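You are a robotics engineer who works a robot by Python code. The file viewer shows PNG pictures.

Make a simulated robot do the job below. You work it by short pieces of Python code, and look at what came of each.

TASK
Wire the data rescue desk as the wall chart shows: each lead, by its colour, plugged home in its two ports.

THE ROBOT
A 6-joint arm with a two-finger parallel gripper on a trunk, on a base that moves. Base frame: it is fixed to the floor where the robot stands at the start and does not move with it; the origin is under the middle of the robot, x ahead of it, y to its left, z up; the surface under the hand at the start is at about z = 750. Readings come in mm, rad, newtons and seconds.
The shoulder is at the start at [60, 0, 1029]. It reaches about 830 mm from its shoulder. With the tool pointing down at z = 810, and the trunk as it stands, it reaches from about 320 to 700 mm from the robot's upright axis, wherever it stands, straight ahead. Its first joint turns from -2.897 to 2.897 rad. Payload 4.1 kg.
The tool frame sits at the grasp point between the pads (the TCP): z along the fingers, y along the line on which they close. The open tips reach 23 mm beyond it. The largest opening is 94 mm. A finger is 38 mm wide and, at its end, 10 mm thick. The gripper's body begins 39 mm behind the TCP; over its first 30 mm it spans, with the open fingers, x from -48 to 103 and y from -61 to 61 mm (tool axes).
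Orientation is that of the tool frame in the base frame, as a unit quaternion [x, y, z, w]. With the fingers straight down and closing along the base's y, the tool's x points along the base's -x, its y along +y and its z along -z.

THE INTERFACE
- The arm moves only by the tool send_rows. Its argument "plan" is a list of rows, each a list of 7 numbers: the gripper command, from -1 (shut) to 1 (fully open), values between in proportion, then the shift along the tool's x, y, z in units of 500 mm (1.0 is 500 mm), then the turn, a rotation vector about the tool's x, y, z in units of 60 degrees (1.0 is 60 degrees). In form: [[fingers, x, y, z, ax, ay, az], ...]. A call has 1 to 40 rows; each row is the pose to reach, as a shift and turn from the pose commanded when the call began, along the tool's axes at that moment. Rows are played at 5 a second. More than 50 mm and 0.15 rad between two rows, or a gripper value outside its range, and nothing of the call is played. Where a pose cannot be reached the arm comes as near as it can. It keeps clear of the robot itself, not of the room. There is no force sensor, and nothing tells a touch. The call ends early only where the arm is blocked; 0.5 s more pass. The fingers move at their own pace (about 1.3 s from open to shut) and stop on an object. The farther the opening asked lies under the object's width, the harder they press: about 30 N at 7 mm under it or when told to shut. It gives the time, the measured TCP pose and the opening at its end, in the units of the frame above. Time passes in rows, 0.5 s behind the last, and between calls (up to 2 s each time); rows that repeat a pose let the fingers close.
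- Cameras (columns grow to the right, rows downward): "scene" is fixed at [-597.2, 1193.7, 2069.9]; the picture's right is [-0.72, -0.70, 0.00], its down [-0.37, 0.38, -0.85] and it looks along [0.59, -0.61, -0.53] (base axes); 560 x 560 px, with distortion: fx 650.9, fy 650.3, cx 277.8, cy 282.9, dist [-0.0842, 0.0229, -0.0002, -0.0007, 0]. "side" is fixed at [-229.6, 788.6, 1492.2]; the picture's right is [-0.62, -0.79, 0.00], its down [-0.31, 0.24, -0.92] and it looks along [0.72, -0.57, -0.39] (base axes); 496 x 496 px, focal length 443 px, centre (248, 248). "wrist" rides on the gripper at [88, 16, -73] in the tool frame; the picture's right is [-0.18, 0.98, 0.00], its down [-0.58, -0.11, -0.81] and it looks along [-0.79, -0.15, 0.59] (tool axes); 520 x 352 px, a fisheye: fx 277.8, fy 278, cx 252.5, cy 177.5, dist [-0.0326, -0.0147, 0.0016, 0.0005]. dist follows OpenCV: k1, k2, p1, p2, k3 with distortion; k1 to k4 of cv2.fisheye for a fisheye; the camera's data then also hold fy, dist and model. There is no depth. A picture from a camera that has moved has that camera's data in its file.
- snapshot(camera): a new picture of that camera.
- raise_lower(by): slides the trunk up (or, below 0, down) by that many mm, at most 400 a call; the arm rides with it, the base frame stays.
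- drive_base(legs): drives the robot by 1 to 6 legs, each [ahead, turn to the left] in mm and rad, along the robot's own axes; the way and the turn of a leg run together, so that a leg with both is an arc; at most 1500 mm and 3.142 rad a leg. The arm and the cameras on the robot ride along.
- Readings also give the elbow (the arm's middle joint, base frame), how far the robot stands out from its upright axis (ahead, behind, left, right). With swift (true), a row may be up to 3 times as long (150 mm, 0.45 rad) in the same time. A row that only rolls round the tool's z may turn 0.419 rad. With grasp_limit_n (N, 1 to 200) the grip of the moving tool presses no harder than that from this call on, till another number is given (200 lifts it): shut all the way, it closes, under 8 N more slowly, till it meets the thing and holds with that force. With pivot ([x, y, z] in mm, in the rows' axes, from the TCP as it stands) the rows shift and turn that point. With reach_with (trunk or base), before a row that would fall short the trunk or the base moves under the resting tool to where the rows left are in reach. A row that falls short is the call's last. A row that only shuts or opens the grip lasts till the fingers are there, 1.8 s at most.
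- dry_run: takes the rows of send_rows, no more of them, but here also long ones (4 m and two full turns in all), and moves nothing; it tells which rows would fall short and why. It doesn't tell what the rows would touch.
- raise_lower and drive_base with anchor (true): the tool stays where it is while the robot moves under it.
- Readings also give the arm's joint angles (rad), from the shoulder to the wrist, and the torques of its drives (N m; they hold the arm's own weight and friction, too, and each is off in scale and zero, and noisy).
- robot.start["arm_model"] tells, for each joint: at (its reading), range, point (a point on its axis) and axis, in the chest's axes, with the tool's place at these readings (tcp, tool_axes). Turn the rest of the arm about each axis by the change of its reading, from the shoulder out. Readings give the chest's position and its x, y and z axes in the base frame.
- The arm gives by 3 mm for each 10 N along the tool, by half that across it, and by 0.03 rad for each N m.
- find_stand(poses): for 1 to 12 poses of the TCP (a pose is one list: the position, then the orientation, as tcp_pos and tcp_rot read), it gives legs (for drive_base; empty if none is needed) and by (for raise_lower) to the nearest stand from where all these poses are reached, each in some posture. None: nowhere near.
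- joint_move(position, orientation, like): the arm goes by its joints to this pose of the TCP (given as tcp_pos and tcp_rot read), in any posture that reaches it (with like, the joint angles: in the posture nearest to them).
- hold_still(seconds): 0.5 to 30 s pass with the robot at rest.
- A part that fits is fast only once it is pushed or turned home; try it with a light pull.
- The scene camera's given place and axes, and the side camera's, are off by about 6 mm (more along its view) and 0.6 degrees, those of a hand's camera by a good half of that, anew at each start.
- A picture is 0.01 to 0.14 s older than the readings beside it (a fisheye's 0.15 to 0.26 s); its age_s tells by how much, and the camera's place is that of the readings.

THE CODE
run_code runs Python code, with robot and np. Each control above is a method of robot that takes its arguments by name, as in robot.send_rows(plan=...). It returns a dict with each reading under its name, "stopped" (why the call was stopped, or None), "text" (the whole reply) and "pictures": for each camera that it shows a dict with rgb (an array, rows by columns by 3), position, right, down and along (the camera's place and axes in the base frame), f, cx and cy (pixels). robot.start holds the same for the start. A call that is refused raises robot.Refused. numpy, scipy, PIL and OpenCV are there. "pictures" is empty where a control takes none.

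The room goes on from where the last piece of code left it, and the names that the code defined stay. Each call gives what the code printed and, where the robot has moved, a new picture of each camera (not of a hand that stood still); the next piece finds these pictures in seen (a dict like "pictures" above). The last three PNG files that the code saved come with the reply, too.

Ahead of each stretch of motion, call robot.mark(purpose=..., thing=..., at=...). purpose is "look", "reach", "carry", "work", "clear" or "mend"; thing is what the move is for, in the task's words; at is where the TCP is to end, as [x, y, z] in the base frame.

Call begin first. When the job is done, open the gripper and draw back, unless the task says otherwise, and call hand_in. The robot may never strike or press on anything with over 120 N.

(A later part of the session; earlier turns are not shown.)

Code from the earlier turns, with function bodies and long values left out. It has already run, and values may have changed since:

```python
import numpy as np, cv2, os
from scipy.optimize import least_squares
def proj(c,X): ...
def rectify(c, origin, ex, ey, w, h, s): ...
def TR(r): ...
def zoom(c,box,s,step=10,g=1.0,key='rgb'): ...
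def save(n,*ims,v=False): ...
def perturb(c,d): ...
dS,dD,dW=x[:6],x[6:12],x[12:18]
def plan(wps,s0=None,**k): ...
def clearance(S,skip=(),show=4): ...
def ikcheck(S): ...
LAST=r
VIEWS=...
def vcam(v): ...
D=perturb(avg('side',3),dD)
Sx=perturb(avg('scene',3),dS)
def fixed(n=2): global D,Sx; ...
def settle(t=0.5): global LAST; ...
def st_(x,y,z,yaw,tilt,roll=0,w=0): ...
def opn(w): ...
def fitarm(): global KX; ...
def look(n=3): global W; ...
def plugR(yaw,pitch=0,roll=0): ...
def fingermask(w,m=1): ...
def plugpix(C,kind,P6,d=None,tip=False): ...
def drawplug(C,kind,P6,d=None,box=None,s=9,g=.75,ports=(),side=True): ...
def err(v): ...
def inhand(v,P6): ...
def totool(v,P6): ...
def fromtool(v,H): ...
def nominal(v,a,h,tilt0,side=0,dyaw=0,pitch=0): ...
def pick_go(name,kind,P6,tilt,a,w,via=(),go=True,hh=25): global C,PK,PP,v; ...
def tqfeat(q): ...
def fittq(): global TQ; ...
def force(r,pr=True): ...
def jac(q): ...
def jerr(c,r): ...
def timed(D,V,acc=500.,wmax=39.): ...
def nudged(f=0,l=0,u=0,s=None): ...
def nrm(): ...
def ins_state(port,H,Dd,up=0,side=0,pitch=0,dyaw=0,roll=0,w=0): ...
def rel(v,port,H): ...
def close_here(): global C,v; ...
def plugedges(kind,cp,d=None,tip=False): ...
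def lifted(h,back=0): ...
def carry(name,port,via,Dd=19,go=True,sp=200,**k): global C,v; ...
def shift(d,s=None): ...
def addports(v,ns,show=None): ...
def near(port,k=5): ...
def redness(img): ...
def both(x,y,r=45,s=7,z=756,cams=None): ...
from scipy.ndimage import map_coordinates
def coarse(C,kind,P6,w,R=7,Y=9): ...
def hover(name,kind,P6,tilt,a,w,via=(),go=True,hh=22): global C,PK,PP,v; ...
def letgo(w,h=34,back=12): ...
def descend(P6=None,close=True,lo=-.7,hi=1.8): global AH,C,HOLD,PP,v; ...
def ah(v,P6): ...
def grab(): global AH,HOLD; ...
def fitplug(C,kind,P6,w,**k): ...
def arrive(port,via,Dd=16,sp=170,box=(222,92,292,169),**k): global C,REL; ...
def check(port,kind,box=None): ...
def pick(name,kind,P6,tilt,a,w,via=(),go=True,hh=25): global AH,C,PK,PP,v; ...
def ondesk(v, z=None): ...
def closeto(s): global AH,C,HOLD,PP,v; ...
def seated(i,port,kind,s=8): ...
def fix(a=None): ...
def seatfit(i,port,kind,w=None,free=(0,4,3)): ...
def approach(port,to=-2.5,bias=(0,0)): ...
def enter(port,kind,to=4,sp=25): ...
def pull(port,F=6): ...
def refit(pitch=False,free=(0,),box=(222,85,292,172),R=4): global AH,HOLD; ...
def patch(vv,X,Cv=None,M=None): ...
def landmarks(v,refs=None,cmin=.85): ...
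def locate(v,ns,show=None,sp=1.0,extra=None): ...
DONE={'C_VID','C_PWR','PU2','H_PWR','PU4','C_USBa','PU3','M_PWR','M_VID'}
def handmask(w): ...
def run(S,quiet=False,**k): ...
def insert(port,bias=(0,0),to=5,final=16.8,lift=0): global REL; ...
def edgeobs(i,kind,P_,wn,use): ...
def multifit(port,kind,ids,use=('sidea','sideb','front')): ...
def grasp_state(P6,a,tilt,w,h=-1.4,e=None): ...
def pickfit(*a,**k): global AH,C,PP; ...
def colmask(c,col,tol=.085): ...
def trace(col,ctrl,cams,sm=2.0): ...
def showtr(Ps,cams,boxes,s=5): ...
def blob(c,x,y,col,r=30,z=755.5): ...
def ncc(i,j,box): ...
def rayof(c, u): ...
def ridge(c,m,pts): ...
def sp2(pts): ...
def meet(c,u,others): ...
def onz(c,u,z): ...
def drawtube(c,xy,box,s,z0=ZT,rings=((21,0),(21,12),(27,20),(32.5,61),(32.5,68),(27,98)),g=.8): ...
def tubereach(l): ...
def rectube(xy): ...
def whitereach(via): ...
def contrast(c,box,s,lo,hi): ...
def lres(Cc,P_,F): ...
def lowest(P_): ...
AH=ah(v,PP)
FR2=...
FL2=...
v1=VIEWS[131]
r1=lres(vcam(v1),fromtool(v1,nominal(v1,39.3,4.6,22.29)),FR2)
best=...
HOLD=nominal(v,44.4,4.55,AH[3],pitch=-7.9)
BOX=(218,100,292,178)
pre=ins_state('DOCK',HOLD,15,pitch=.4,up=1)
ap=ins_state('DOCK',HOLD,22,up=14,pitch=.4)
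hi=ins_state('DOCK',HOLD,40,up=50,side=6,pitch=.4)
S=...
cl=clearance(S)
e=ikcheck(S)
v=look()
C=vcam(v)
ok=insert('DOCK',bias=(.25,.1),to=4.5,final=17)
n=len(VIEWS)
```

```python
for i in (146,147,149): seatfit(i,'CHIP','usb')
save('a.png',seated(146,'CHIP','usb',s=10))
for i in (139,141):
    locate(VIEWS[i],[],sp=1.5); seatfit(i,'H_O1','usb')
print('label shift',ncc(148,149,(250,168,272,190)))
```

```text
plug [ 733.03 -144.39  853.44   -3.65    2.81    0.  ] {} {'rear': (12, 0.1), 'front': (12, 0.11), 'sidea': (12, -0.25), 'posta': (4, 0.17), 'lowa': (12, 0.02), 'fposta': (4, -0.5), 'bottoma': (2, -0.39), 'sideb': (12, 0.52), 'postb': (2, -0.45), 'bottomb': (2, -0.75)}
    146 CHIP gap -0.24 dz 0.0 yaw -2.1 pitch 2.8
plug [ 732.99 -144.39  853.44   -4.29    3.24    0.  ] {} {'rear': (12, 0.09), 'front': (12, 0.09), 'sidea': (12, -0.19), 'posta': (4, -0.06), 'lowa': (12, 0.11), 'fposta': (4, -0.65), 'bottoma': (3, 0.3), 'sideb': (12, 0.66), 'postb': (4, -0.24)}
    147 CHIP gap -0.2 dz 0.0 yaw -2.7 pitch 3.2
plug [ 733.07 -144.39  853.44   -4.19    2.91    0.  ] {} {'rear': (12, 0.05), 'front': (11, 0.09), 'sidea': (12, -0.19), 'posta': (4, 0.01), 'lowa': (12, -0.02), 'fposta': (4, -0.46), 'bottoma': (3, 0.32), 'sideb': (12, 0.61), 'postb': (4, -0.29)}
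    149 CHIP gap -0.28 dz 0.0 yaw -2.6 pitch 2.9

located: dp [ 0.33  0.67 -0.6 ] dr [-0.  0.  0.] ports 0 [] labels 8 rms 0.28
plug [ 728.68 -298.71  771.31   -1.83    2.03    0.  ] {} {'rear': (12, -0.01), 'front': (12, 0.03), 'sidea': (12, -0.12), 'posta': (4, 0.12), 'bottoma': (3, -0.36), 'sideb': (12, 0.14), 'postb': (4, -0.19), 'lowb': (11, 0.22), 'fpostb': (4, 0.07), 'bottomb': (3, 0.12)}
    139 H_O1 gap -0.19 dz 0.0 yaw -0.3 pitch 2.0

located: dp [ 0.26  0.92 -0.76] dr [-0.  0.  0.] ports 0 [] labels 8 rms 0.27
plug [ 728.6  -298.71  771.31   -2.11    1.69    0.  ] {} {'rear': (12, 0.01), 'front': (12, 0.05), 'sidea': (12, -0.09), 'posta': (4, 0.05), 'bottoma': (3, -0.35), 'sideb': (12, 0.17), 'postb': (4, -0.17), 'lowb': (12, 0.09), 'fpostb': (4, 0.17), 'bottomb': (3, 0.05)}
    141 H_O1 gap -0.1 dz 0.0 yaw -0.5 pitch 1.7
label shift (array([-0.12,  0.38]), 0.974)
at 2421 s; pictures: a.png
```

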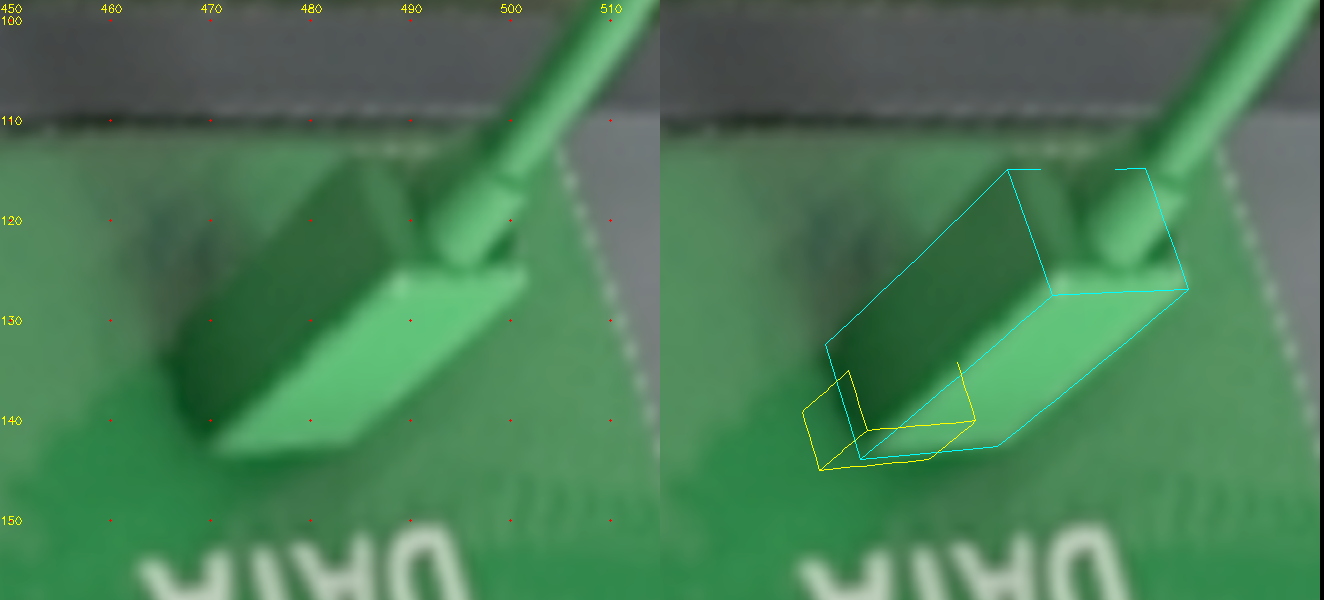

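```python
end=st_(615,-355,978,-1.6,20,0,94)
robot.mark(purpose='clear',thing='white lead',at=end[:3].tolist()); run([opn(24)],quiet=True)
S=plan([(lifted(42,12),110,16),(end,170,0)]); i=int(np.argmax(S[:,2]>905)); S[:i,6]=24; S[i:,6]=94; S=np.vstack([S]); cl=clearance(S); e=ikcheck(S); assert cl>4 and e<1
run(S,quiet=True); settle(.6); v=look(8); locate(v,[],sp=1.5); C=vcam(v); force(LAST); print(LAST['opening'])
n=len(VIEWS)-1
save('a.png',seated(n,'DOCK','usb',s=10),seated(n,'H_O2','usb',s=10),v=True)
save('b.png',zoom(C,(100,0,520,200),3.6,0,.8))
fixed(6); save('c.png',zoom(D,(130,195,410,380),5.5,0,.85))
```

```text
clear: [(('finger', 'dock'), 15.4, 0), (('finger', 'tube'), 25.1, 0), (('finger', 'shelf'), 35.3, 0), (('rail', 'dock'), 42.5, 0)] rows 7
ik err 0.0 qmin [ 0.53  0.71  1.16  0.24  0.75 -0.8 ] qmax [ 0.69  0.94  1.25  0.27  0.91 -0.65] maxstep [0.05 0.05 0.03 0.01 0.04 0.04]
t 2424.2 stopped None | tcp [ 615.4 -357.   976.2] [-1.75 20.04 -0.04] open 93.6 | read-cmd [ 0.4 -2.  -1.8] [-0.15  0.04 -0.04] | q [ 0.689  0.721  1.25   0.265  0.911 -0.796] tq [-1.600e-01 -1.725e+01 -7.620e+00  5.000e-02 -2.500e-01 -1.000e-02]
view 150 cam-cmd [ 0.7 -0.1 -1.6] fk-cmd [ 1.  -1.2 -3.2] [-0.06 -0.2  -0.01]

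located: dp [0.28 0.15 0.36] dr [ 0. -0. -0.] ports 0 [] labels 11 rms 0.17
force on hand ~ [-0.1 -0.1  0.3] res [-0.16  0.22  0.07 -0.06  0.02]
93.6
at 2424 s; pictures: scene, wrist, side, a.png, b.png, c.png
```

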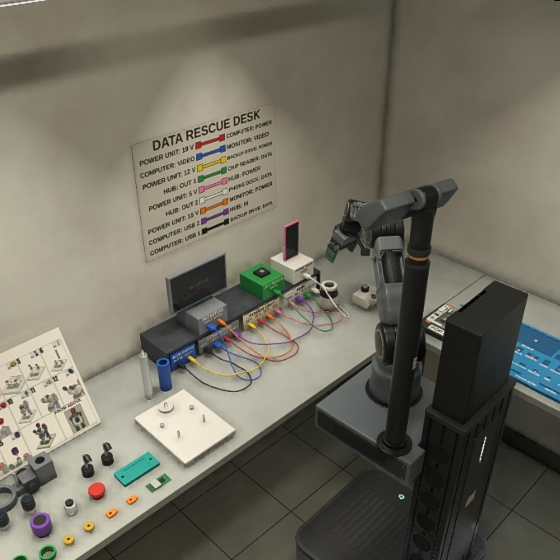

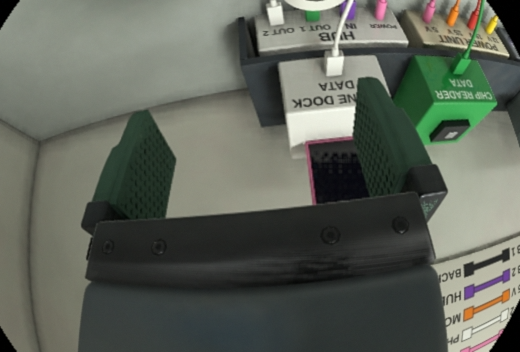

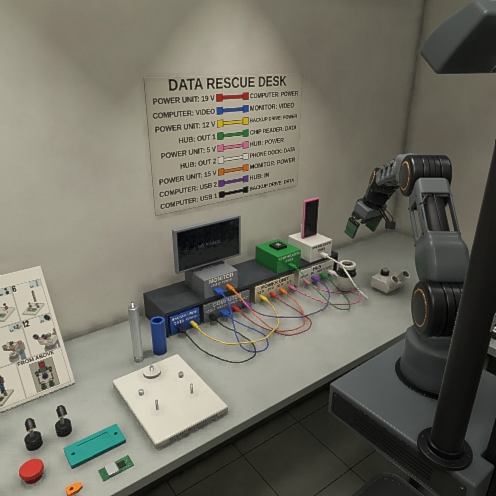

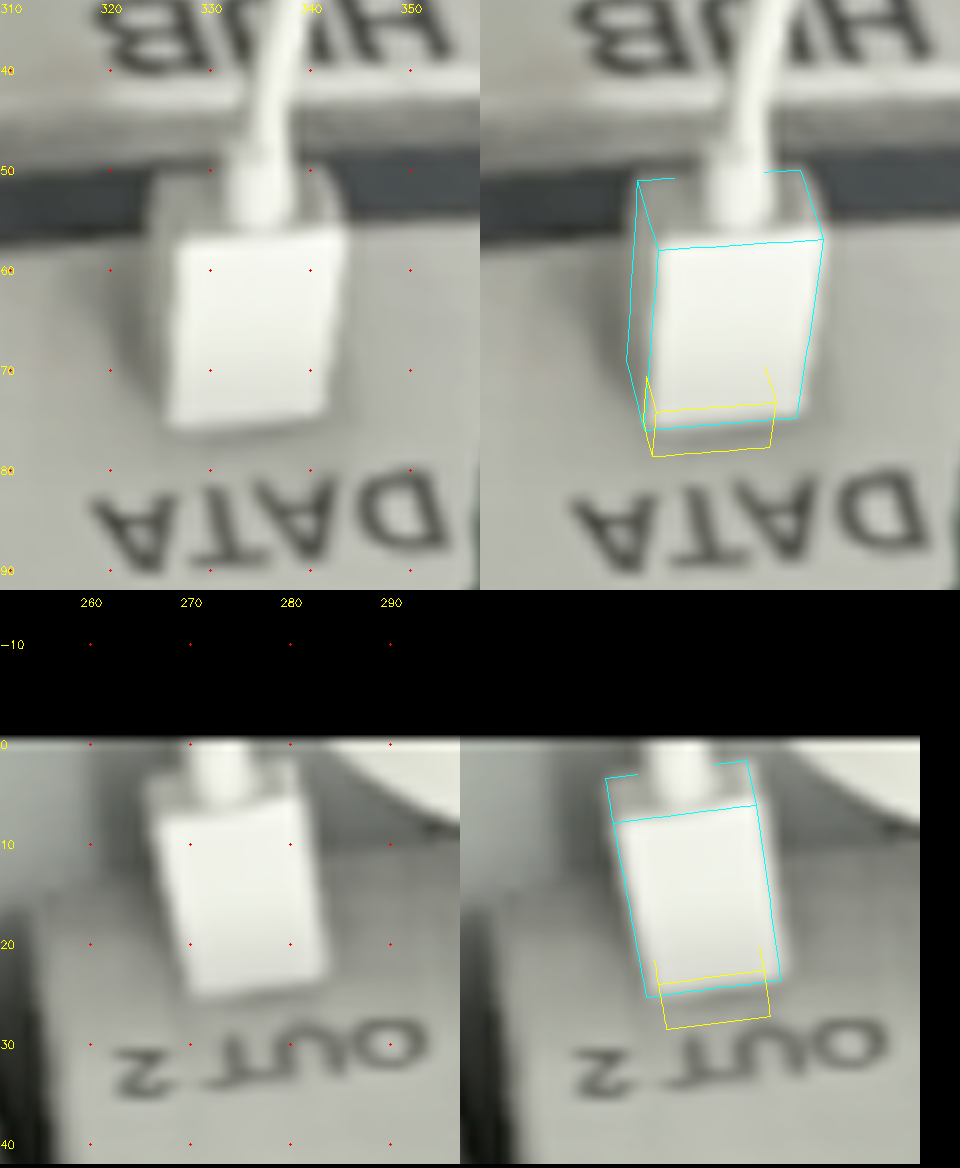

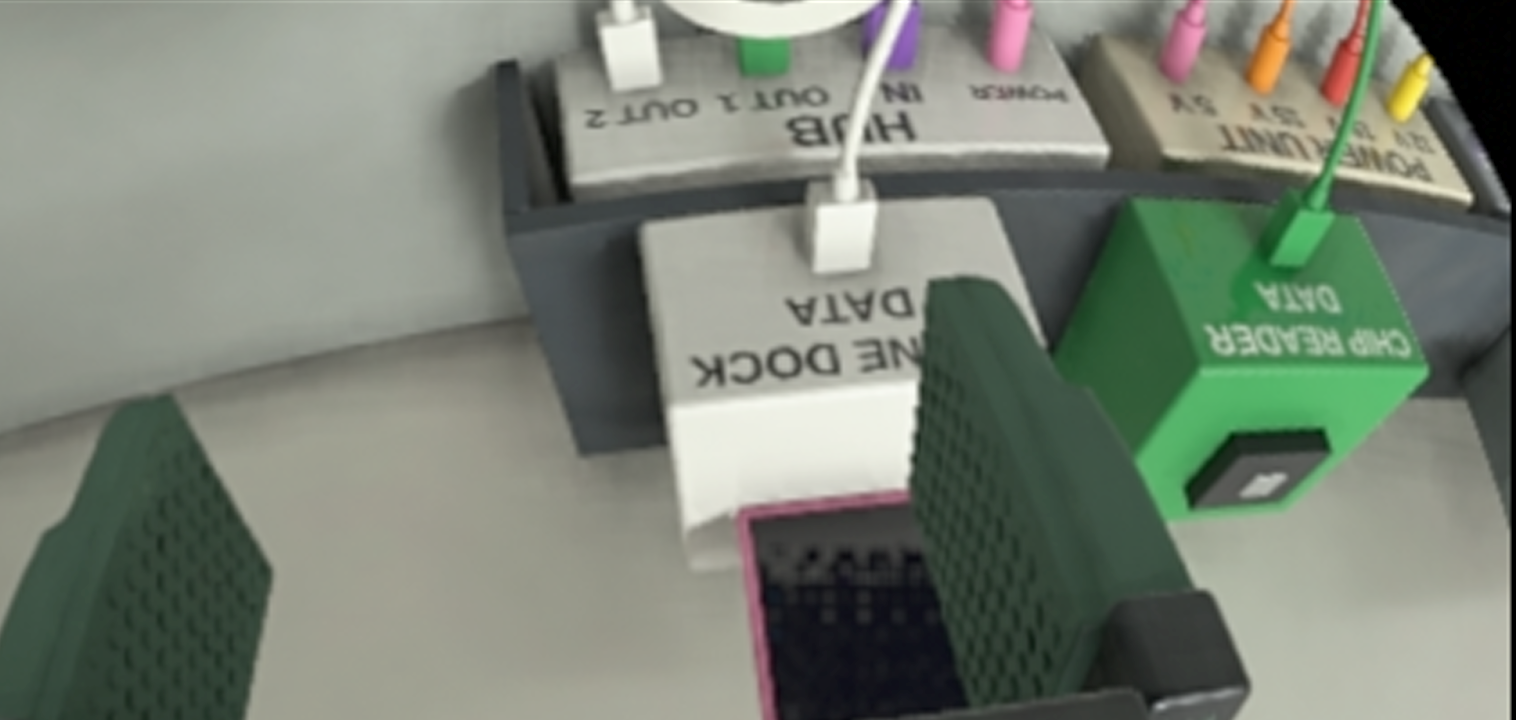

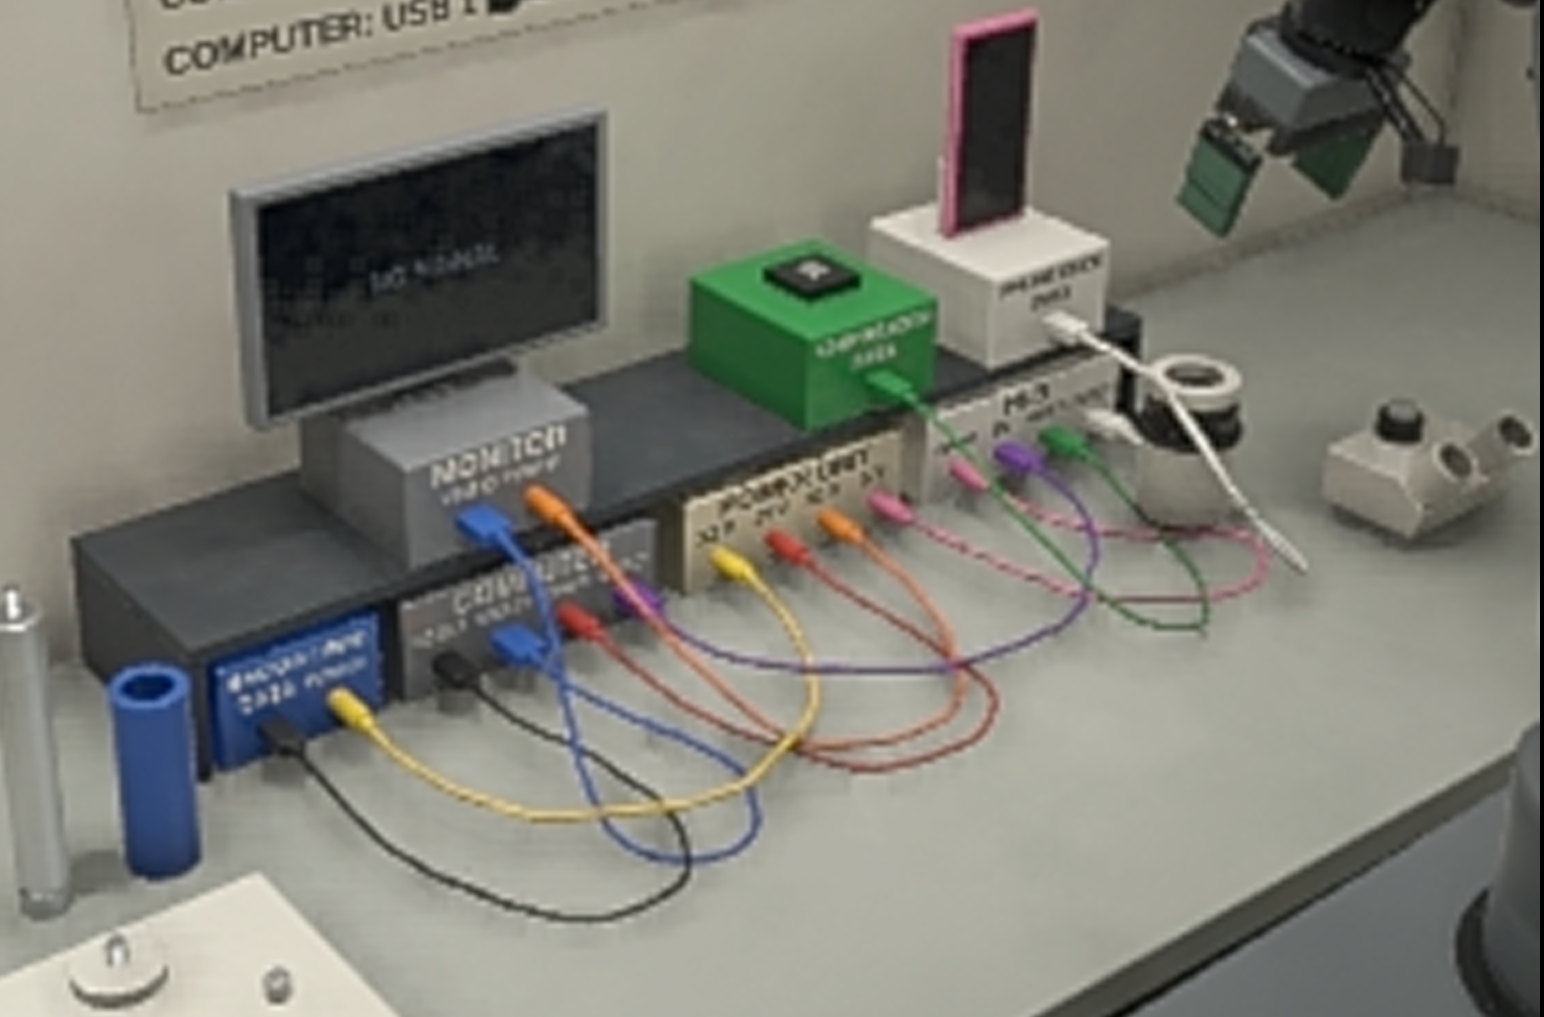

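```python
for p in ('DOCK','H_O2','CHIP'): seatfit(n,p,'usb')
save('a.png',zoom(D,(142,72,305,218),7,0,.9),v=True)
D00=perturb(dict(robot.start['pictures']['side']),dD); S00=perturb(dict(robot.start['pictures']['scene']),dS)
save('b.png',zoom(D00,(0,190,430,496),2,0,.9),zoom(D,(0,190,430,496),2,0,.9))
RR=((22,0),(32.5,61),(28,98))
save('c.png',drawtube(D00,(606,-271),(322,250,368,302),10,rings=RR)[1],drawtube(D,(620.4,-307.6),(322,250,368,302),10,rings=RR)[1],drawtube(S00,(606,-271),(303,272,349,324),10,rings=RR)[1],drawtube(Sx,(620.4,-307.6),(303,272,349,324),10,rings=RR)[1])
print(sorted(DONE),len(DONE), np.hypot(620.4-606,-307.6+271))
```

```text
plug [ 728.34 -294.07  853.44   -2.4     1.78    0.  ] {} {'rear': (12, 0.07), 'front': (12, -0.01), 'sidea': (12, 0.01), 'posta': (2, -0.0), 'lowa': (9, -0.35), 'fposta': (2, 0.75), 'bottoma': (3, -0.33), 'sideb': (12, 0.23), 'postb': (4, 0.34), 'bottomb': (3, 0.08)}
    150 DOCK gap 0.05 dz 0.0 yaw -0.8 pitch 1.8
plug [ 7.2733e+02 -3.3968e+02  7.7131e+02 -2.6400e+00  5.4000e-01  0.0000e+00] {} {'rear': (12, 0.02), 'front': (12, -0.03), 'sidea': (12, -0.13), 'posta': (4, -0.59), 'bottoma': (3, 0.01), 'sideb': (12, 0.45), 'postb': (4, 0.26), 'bottomb': (3, -0.1)}
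    150 H_O2 gap 0.04 dz 0.0 yaw -1.1 pitch 0.5
plug [ 732.27 -144.39  853.44   -2.64    1.73    0.  ] {} {'rear': (12, 0.02), 'front': (12, -0.05), 'sidea': (12, -0.15), 'posta': (4, -0.08), 'lowa': (12, 0.1), 'fposta': (3, -0.57), 'bottoma': (3, 0.17), 'sideb': (12, 0.27), 'postb': (4, 0.16), 'bottomb': (3, -0.52)}
    150 CHIP gap 0.52 dz 0.0 yaw -1.1 pitch 1.7
['BD_DATA', 'BD_PWR', 'CHIP', 'C_PWR', 'C_USBa', 'C_USBb', 'C_VID', 'DOCK', 'H_IN', 'H_O1', 'H_O2', 'H_PWR', 'M_PWR', 'M_VID', 'PU1', 'PU2', 'PU3', 'PU4'] 18 39.33090387977374
at 2424 s; pictures: a.png, b.png, c.png
```

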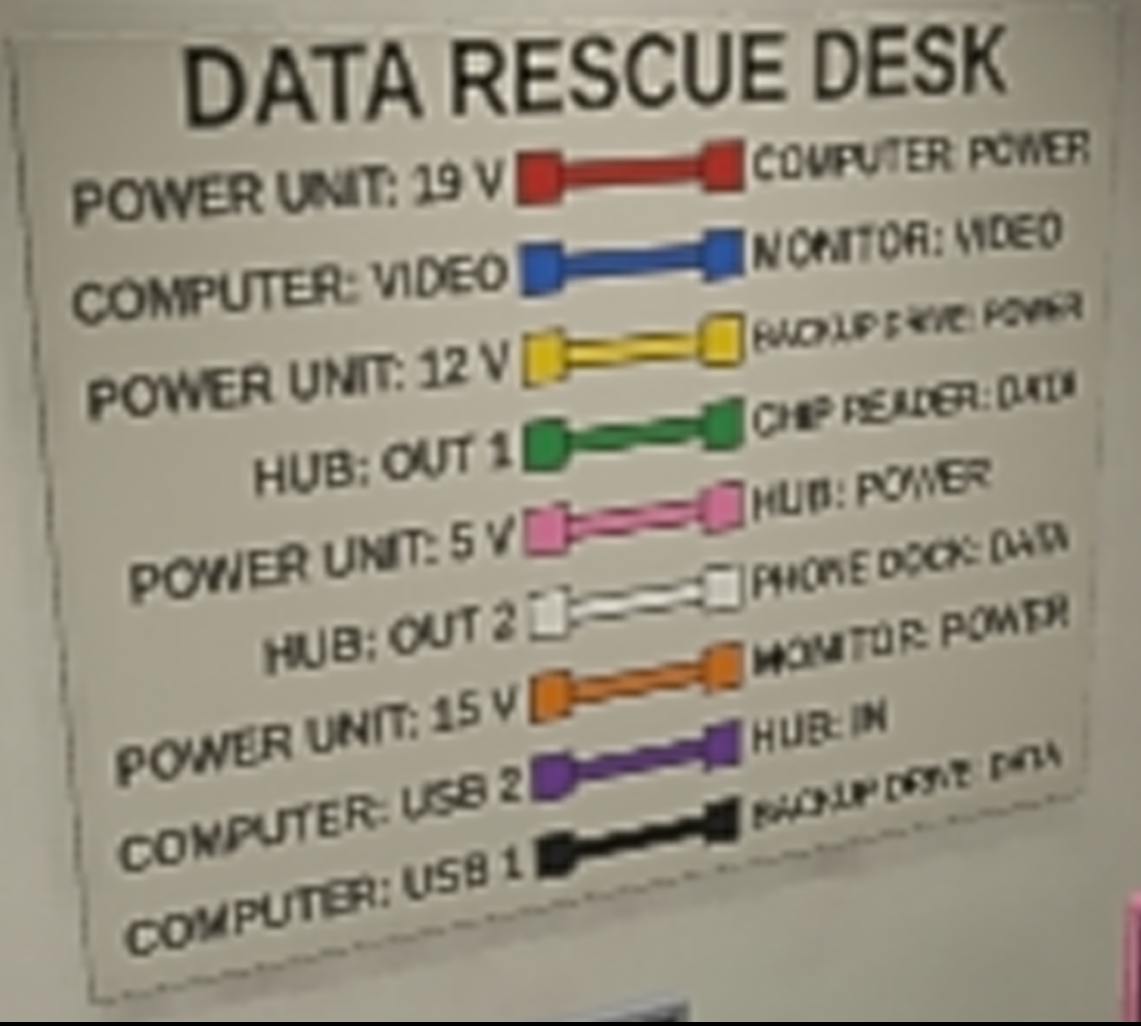

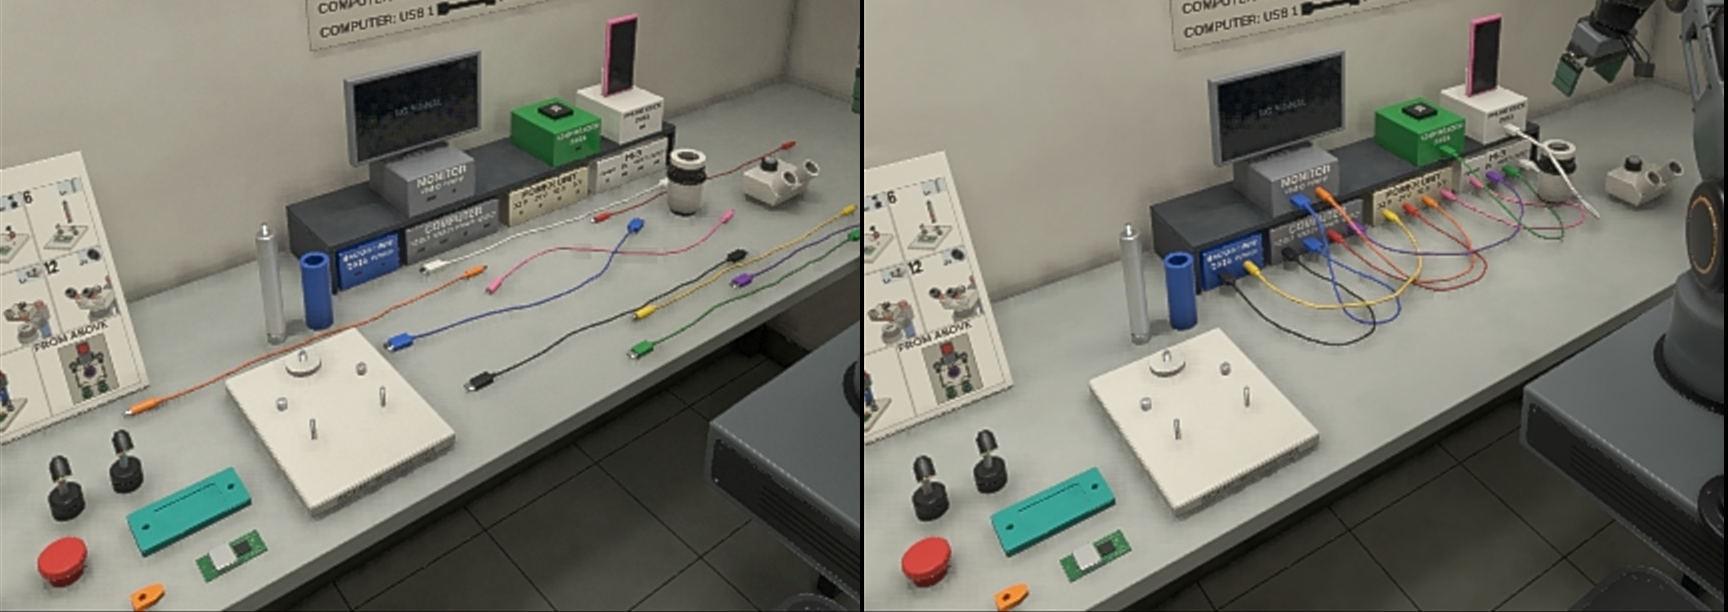

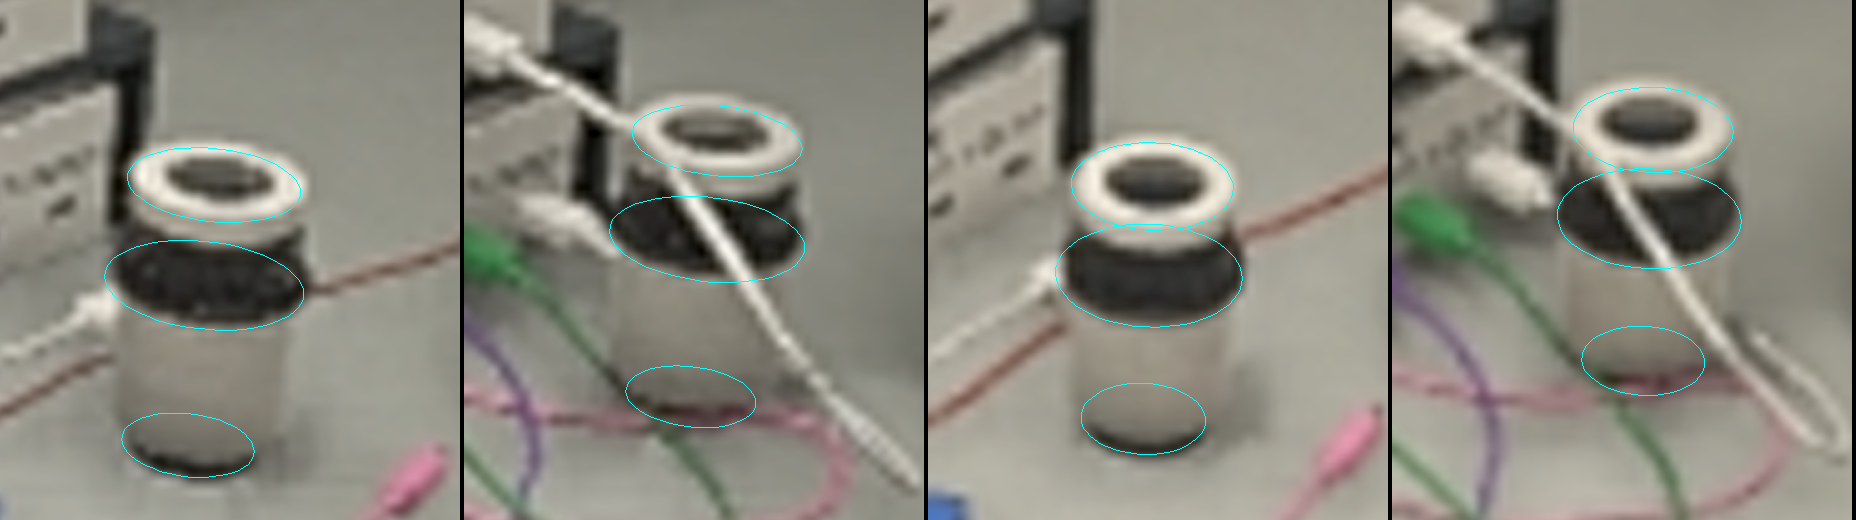

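```python
for c0_,c1_ in ((D00,D),(S00,Sx)):
    s=4; A=rectify(c0_,[606+27,-271+27,848.4],[0,-1,0],[-1,0,0],54,54,s).astype(np.float32).mean(2)
    B=rectify(c1_,[620+45,-307+45,848.4],[0,-1,0],[-1,0,0],90,90,s).astype(np.float32).mean(2)
    yy,xx=np.mgrid[:A.shape[0],:A.shape[1]]; mk=(np.hypot(yy-27*s,xx-27*s)<24*s).astype(np.float32)
    m=cv2.matchTemplate(B,A,cv2.TM_CCOEFF_NORMED,mask=mk); _,mx,_,l=cv2.minMaxLoc(np.nan_to_num(m))
    dx=(620+45-l[1]/s)-(606+27); dy=(-307+45-l[0]/s)-(-271+27); print(round(mx,3),dx,dy,np.hypot(dx,dy).round(1))
# top ring in the hand camera's close views, first place and now
def ringfit(i,x0,box):
    Cv=vcam(VIEWS[i]); img=cv2.GaussianBlur(Cv['rgbf'].mean(2).astype(np.float32),(0,0),.8); a=np.linspace(0,2*np.pi,120,endpoint=False)
    def sc(x):
        t=0
        for r,sg in ((17.5,1),(28.2,-1)):
            u=[proj(Cv,np.c_[x[0]+(r+d)*np.cos(a),x[1]+(r+d)*np.sin(a),np.full(120,848.4)]) for d in (.7,-.7)]
            ok=(u[0][:,1]>2)&(u[1][:,1]>2); t+=(sg*(map_coordinates(img,[u[0][:,1],u[0][:,0]],order=1)-map_coordinates(img,[u[1][:,1],u[1][:,0]],order=1))*ok).sum()
        return t
    b=max(((sc([x0[0]+i_,x0[1]+j]),x0[0]+i_,x0[1]+j) for i_ in np.arange(-8,8.1,.5) for j in np.arange(-8,8.1,.5))); print(i,np.round(b,1)); return np.array(b[1:]),drawtube(Cv,b[1:],box,3.5,rings=((17.5,98),(28.2,98)))[1]
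p0,i0=ringfit(2,(606,-271),(190,50,340,150)); p1,i1=ringfit(146,(620.4,-307.6),(60,0,280,100)); print(p1-p0,np.linalg.norm(p1-p0)); save('a.png',i0,i1)
```

```text
0.951 17.5 -36.75 40.7
0.991 17.75 -37.0 41.0
2 [10515.3   606.5  -270.5]
146 [4830.2  623.9 -306.1]
[ 17.4 -35.6] 39.62473974677942
at 2424 s; pictures: a.png
```

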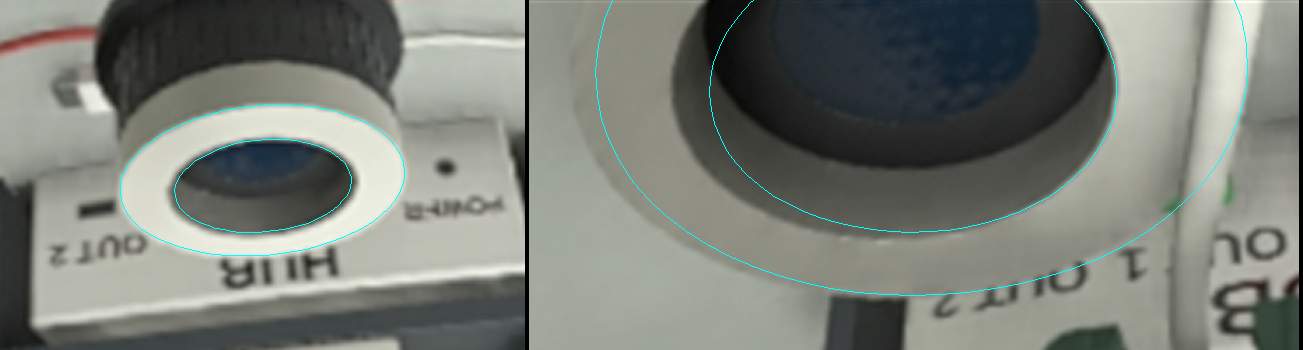

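Request:
hand_in()

```text
Handed in.
```

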